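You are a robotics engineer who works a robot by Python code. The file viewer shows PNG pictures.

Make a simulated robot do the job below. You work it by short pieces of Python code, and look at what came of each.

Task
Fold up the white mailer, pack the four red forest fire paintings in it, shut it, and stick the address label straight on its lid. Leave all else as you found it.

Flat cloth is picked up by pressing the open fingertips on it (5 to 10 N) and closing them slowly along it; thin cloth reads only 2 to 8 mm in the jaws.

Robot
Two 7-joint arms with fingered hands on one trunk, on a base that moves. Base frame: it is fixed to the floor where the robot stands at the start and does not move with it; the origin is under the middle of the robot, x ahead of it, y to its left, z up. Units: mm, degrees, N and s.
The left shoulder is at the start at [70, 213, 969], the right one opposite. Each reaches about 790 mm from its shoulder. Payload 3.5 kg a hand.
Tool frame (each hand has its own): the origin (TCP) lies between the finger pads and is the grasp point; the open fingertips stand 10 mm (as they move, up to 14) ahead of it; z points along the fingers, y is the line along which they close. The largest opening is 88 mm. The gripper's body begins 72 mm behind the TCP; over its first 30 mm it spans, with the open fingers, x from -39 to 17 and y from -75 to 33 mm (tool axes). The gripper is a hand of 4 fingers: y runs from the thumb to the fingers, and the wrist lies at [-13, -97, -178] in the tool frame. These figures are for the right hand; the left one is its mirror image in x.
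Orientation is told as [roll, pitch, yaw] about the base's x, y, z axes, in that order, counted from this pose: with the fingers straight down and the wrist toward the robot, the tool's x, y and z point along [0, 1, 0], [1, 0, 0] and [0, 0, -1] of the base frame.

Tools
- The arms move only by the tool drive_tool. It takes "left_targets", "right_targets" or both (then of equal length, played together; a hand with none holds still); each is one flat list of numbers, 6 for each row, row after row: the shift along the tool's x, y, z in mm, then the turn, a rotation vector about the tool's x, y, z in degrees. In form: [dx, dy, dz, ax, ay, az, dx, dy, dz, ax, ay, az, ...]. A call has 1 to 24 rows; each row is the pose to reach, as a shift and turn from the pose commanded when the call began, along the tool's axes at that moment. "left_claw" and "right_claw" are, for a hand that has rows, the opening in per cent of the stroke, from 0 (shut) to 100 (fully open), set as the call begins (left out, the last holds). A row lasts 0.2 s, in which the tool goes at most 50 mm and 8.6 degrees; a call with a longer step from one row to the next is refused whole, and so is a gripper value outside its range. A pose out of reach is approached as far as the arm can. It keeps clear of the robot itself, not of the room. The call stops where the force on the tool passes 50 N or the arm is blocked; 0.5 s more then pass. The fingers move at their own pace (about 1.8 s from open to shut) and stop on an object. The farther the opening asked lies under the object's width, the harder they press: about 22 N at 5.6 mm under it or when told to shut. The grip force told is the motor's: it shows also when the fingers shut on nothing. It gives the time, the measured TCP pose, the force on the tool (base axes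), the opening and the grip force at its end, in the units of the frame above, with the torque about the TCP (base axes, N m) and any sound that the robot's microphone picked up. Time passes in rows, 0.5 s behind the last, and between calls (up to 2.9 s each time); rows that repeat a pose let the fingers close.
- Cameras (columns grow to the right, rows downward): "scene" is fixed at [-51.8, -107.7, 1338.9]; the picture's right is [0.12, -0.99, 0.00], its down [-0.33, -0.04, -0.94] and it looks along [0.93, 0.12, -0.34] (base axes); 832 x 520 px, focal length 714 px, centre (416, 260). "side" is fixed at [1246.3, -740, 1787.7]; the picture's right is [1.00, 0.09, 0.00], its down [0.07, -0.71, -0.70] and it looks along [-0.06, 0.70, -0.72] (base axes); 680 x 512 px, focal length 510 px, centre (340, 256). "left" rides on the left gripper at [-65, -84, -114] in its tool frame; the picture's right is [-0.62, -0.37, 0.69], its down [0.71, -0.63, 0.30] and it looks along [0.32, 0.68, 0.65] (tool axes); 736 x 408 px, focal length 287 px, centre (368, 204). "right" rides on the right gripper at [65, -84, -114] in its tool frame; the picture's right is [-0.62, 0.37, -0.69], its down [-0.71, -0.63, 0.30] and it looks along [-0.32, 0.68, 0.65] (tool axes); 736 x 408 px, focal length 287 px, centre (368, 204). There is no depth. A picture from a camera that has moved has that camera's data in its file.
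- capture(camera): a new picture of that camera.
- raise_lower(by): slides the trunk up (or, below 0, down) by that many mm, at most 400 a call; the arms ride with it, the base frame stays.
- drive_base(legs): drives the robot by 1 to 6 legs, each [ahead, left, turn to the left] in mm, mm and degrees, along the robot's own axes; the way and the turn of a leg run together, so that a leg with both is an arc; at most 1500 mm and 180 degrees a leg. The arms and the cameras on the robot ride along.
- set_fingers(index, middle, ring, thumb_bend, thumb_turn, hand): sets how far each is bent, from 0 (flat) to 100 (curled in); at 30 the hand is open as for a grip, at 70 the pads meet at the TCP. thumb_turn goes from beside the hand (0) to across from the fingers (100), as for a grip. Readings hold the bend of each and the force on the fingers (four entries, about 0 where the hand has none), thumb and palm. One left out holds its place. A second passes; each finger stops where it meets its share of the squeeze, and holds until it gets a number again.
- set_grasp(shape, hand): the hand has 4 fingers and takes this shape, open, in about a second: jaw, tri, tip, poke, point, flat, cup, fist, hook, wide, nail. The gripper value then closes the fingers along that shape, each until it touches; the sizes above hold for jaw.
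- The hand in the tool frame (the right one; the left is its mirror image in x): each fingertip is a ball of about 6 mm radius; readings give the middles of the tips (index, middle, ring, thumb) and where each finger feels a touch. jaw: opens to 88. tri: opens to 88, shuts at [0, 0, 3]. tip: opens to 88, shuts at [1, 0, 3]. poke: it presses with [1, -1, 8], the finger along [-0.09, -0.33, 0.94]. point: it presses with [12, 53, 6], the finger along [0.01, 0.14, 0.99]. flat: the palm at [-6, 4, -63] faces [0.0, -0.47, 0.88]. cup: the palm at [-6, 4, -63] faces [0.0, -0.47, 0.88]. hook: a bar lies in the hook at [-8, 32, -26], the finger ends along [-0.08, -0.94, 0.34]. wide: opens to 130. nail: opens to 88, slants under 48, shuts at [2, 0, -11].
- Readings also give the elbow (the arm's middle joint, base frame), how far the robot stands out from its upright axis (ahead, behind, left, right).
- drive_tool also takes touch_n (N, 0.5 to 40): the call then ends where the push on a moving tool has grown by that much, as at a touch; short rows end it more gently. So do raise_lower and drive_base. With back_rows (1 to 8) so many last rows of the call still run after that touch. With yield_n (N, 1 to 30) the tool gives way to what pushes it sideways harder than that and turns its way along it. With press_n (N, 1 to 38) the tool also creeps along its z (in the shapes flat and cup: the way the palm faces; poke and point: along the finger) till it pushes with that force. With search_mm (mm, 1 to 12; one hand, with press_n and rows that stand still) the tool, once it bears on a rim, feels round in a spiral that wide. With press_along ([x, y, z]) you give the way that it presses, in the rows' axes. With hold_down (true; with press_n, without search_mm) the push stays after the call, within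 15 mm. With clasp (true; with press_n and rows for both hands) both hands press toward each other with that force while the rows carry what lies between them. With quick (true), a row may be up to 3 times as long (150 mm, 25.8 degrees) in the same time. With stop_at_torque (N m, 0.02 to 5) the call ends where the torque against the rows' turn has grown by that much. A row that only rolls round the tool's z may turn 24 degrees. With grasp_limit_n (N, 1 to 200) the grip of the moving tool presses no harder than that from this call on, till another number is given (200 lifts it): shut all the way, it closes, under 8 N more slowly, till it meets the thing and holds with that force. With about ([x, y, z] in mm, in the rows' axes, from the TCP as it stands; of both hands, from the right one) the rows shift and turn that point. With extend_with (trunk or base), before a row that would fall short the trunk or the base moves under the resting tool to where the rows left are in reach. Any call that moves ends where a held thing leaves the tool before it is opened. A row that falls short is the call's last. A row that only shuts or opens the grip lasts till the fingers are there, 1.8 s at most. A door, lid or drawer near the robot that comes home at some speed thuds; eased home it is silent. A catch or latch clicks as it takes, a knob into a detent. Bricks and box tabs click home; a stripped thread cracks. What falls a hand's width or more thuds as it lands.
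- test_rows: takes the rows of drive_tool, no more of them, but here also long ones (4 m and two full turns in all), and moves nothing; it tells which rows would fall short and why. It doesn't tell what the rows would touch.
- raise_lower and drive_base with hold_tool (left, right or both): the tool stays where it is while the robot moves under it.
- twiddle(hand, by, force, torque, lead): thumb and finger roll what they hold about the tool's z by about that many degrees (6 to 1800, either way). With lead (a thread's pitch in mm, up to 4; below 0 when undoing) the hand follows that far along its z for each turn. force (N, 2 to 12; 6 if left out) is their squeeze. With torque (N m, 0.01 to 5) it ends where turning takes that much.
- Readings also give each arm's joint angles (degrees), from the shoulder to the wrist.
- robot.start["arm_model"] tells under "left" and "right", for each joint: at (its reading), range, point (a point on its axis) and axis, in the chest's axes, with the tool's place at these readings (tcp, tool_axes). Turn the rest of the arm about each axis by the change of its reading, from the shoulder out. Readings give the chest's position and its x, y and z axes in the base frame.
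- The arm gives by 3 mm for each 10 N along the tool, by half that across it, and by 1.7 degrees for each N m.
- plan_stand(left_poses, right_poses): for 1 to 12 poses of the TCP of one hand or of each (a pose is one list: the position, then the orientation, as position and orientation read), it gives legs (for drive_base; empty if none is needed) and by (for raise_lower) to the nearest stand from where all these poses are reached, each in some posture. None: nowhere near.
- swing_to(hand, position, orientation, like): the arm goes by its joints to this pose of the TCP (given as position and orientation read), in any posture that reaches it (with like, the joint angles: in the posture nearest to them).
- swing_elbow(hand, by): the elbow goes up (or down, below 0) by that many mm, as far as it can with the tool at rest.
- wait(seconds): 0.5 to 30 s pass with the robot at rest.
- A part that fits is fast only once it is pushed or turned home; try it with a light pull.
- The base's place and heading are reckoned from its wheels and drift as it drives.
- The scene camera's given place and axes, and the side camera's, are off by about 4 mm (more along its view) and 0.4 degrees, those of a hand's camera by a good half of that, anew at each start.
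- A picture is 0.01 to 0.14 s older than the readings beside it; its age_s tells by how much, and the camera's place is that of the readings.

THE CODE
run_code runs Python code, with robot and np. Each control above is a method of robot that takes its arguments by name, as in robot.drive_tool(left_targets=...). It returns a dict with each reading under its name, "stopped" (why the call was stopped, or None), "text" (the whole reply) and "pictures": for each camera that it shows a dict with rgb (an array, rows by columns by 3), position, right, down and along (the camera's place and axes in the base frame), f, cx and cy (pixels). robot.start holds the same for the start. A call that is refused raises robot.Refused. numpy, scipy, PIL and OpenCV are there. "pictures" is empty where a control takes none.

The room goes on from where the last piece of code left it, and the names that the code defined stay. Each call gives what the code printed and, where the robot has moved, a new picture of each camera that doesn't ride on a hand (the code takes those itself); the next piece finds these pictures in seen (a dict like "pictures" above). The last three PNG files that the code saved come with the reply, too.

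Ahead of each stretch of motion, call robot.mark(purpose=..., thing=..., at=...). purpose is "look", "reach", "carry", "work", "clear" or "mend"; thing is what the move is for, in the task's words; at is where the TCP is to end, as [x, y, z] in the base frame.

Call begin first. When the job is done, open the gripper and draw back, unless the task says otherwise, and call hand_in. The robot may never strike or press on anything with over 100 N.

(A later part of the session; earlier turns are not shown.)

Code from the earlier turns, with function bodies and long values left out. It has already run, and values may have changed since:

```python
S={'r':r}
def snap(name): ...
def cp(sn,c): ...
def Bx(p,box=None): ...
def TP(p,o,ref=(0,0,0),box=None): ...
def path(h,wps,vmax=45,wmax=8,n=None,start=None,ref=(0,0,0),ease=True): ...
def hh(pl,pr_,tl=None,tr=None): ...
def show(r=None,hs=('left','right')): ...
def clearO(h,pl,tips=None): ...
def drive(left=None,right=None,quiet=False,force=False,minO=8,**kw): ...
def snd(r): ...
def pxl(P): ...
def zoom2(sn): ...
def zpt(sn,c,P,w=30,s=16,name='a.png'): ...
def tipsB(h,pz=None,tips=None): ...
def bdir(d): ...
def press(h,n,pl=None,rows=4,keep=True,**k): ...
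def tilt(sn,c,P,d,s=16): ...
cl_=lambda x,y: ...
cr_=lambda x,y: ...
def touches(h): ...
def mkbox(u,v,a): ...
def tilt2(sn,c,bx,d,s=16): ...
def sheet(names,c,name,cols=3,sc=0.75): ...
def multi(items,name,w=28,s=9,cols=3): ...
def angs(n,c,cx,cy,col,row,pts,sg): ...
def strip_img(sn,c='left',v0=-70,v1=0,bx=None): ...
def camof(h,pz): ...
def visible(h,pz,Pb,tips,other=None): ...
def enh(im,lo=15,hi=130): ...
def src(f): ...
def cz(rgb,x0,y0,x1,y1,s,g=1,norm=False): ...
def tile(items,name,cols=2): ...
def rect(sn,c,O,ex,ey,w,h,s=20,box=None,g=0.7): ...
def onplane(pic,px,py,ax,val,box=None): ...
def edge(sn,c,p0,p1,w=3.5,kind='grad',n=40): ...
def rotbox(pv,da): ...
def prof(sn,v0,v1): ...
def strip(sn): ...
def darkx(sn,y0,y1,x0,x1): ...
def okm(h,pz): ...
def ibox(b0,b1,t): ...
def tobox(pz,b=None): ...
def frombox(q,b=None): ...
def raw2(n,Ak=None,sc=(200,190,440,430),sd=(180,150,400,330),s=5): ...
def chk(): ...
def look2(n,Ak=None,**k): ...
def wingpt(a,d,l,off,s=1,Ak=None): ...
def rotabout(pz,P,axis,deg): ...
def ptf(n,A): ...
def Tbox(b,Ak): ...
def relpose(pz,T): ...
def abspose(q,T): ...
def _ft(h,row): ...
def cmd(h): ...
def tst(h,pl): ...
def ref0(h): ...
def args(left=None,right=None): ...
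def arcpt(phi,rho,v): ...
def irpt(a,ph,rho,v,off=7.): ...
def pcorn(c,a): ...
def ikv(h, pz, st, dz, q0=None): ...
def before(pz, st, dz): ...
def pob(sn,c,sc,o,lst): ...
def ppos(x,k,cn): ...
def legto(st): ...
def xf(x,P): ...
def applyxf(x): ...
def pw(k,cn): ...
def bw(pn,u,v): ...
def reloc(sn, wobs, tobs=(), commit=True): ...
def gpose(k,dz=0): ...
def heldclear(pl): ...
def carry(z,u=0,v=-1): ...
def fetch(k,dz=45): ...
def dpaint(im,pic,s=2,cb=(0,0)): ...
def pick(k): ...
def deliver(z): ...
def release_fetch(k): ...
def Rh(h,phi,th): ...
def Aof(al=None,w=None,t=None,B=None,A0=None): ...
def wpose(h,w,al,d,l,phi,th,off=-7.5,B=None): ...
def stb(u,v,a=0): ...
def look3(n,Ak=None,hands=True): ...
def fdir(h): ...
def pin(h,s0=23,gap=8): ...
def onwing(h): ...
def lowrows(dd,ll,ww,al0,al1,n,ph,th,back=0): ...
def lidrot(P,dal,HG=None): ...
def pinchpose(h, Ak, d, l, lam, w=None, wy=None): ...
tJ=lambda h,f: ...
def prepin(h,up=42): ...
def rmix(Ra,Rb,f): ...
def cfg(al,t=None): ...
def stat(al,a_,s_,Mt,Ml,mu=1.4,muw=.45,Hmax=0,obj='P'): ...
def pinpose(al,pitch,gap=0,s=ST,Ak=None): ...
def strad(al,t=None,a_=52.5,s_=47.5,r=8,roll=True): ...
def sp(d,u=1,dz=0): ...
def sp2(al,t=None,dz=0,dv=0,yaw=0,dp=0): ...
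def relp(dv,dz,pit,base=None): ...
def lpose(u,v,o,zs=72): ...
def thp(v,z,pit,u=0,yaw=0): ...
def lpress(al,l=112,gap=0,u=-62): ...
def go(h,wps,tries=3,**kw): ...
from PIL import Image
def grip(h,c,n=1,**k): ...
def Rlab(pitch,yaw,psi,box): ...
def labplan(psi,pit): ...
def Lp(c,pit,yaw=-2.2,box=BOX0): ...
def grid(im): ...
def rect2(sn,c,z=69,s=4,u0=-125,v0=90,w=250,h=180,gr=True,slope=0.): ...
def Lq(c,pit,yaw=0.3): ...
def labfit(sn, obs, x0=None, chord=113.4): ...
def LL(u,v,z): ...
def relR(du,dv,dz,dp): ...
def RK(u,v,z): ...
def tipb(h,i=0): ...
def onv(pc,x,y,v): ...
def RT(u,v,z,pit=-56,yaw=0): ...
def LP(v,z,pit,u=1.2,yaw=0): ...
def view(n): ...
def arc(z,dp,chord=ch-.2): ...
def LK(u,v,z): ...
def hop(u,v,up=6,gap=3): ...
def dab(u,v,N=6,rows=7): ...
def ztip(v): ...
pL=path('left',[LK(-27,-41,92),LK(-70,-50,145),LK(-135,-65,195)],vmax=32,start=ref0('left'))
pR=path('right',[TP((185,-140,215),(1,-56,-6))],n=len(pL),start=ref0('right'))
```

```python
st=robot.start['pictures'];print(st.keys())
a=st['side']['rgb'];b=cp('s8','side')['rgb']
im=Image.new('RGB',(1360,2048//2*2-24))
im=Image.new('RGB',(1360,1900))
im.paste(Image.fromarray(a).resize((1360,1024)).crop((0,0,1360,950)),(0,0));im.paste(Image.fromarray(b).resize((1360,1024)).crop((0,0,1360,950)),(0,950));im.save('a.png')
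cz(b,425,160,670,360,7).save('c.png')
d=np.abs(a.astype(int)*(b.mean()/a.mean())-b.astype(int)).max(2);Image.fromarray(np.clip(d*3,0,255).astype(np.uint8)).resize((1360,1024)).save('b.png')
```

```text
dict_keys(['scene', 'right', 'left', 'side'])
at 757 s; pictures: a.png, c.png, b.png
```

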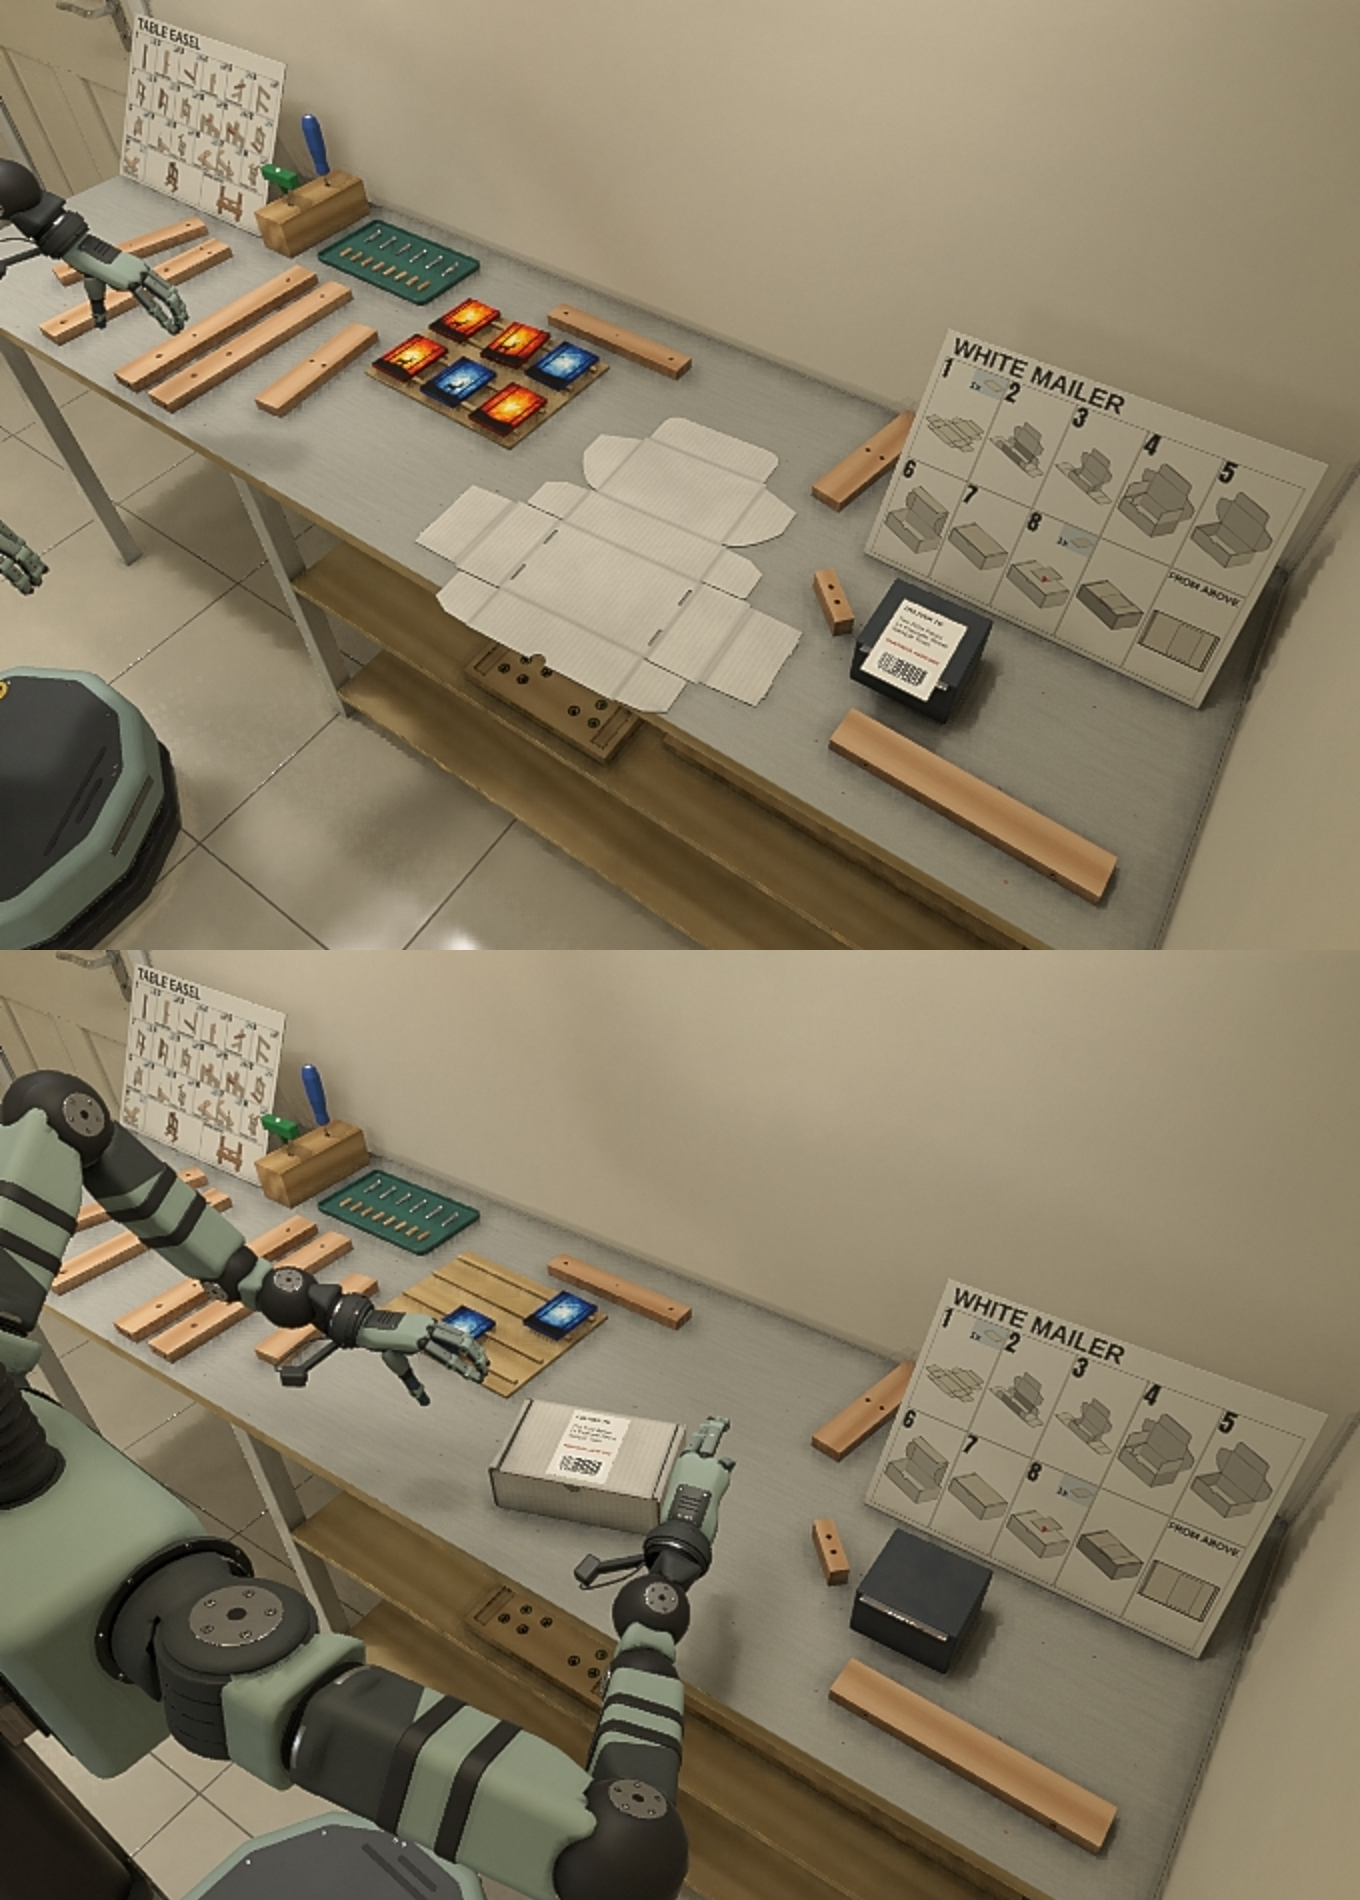

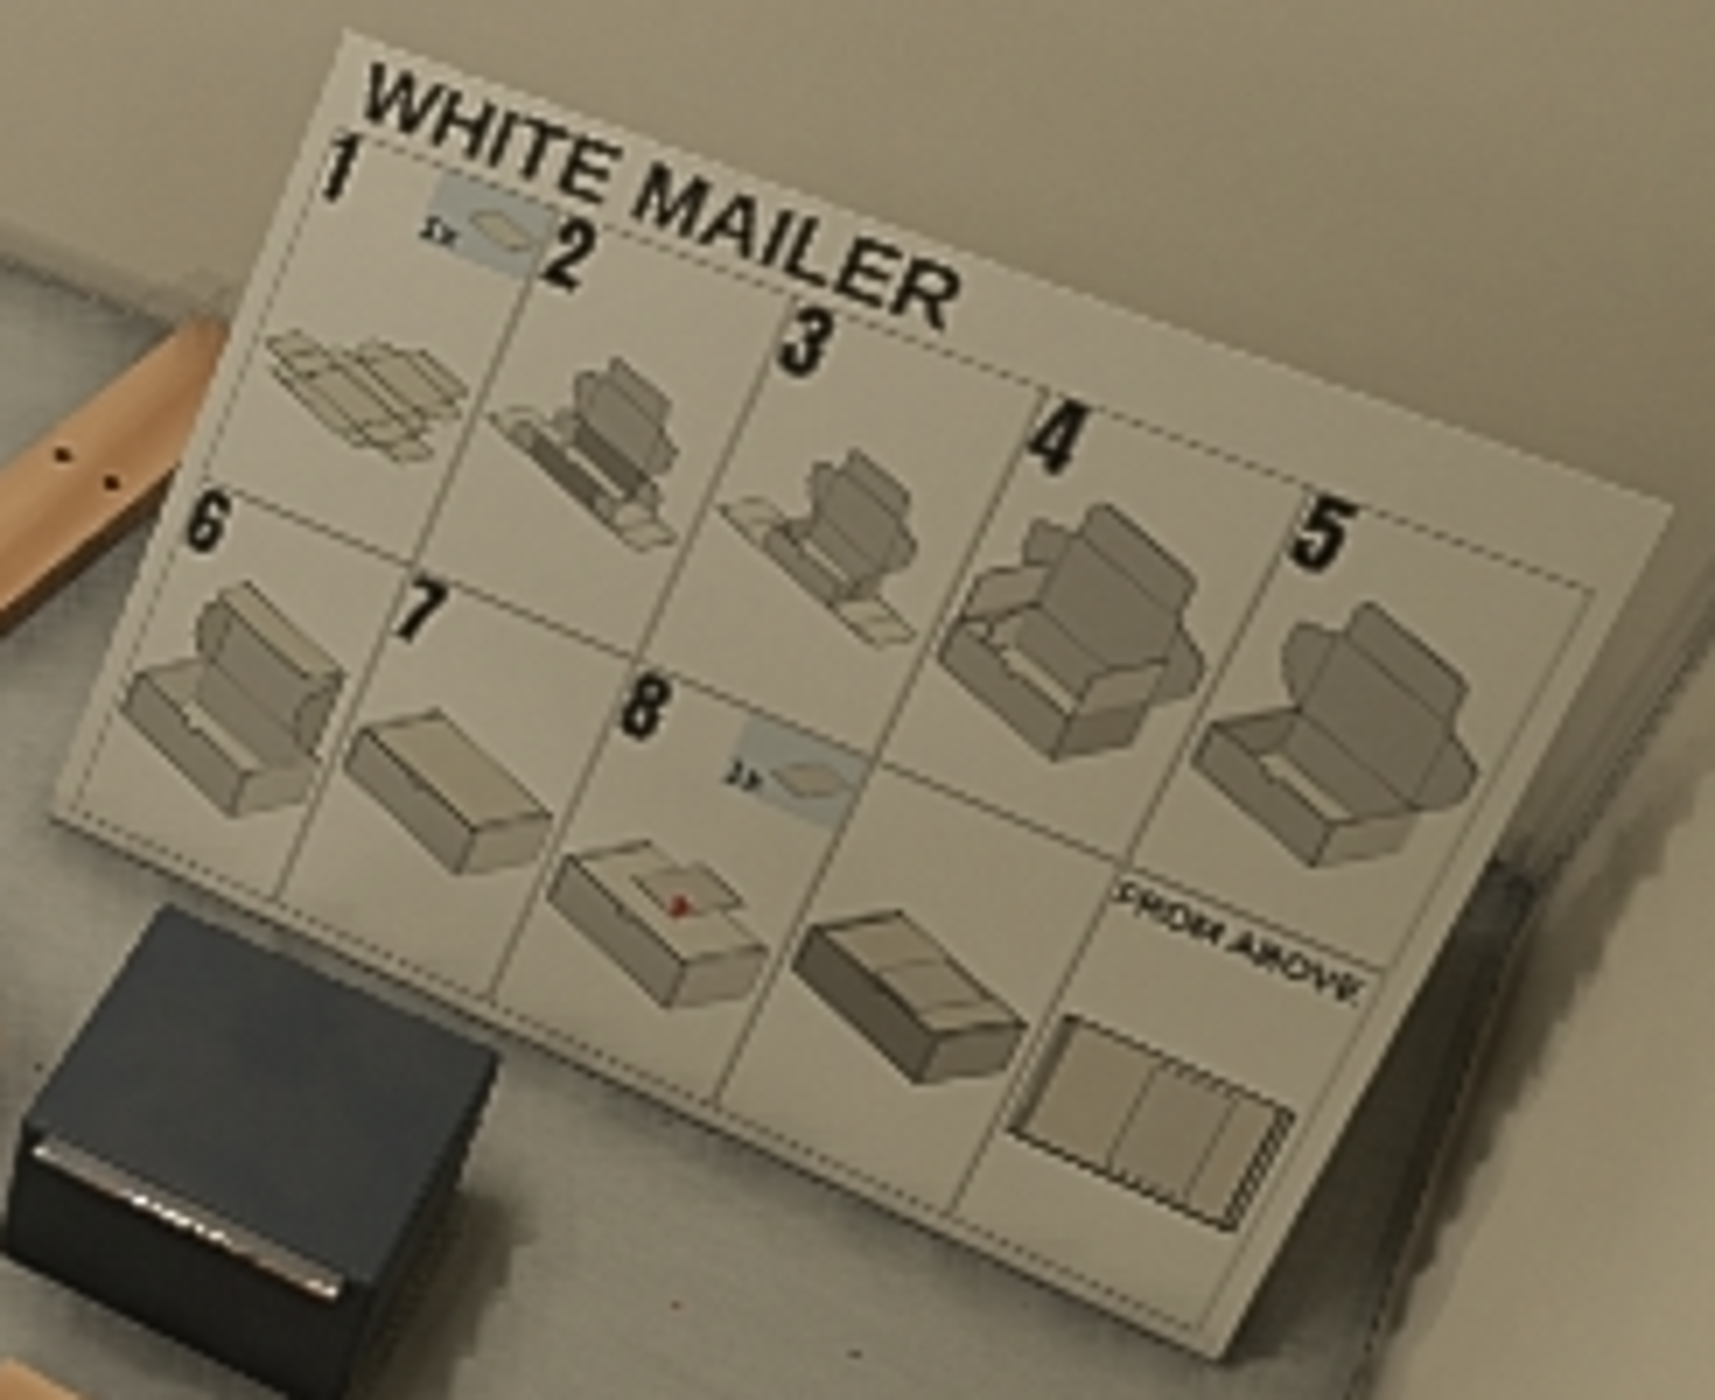

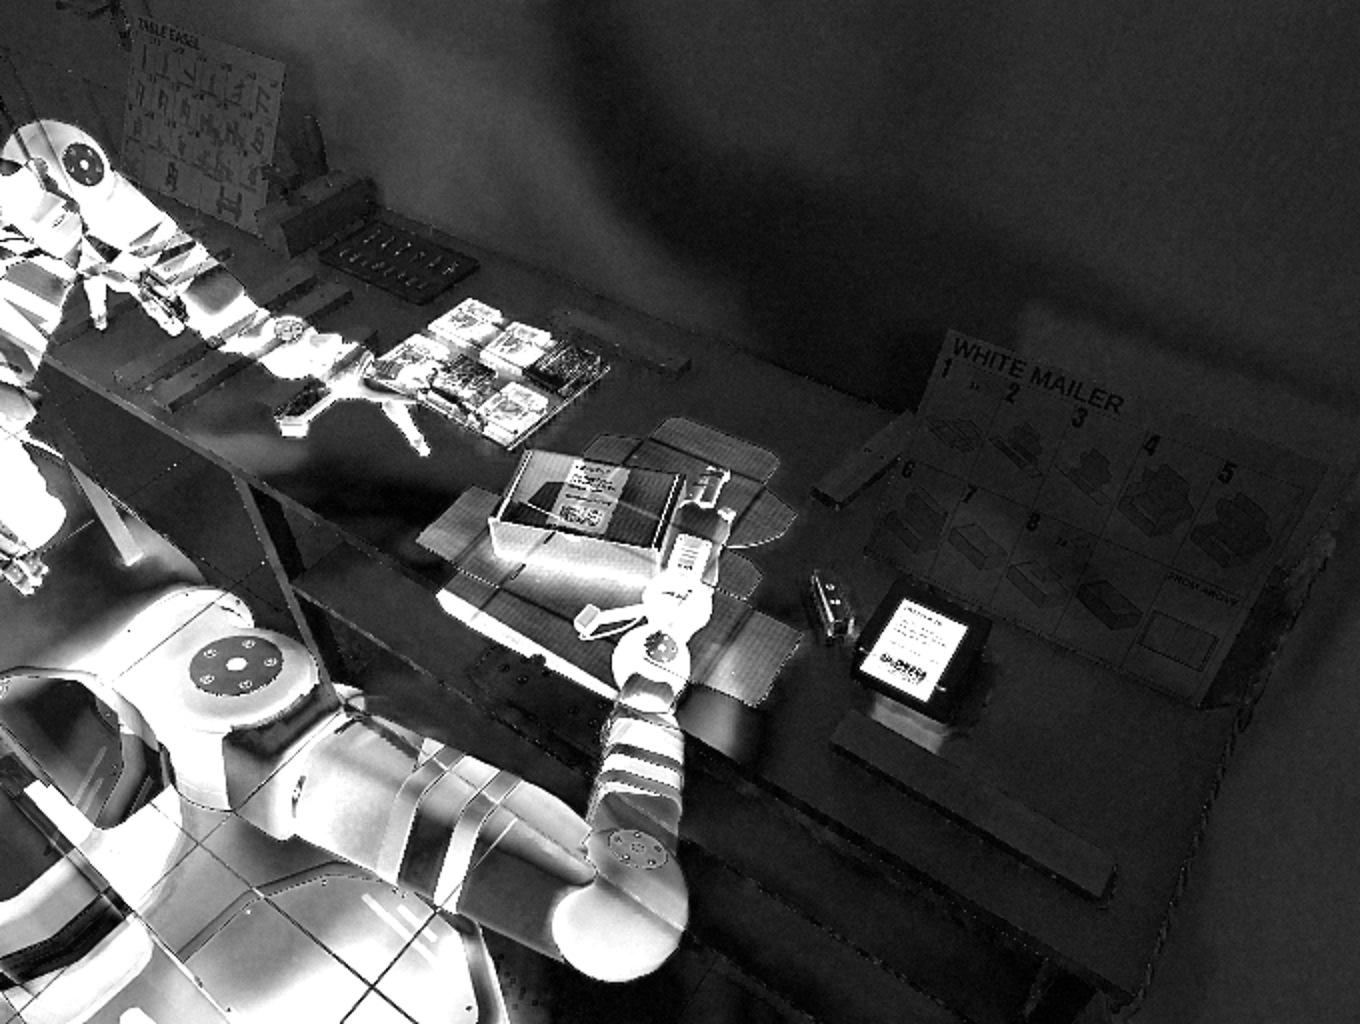

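Request:
hand_in()

```text
Handed in.
```

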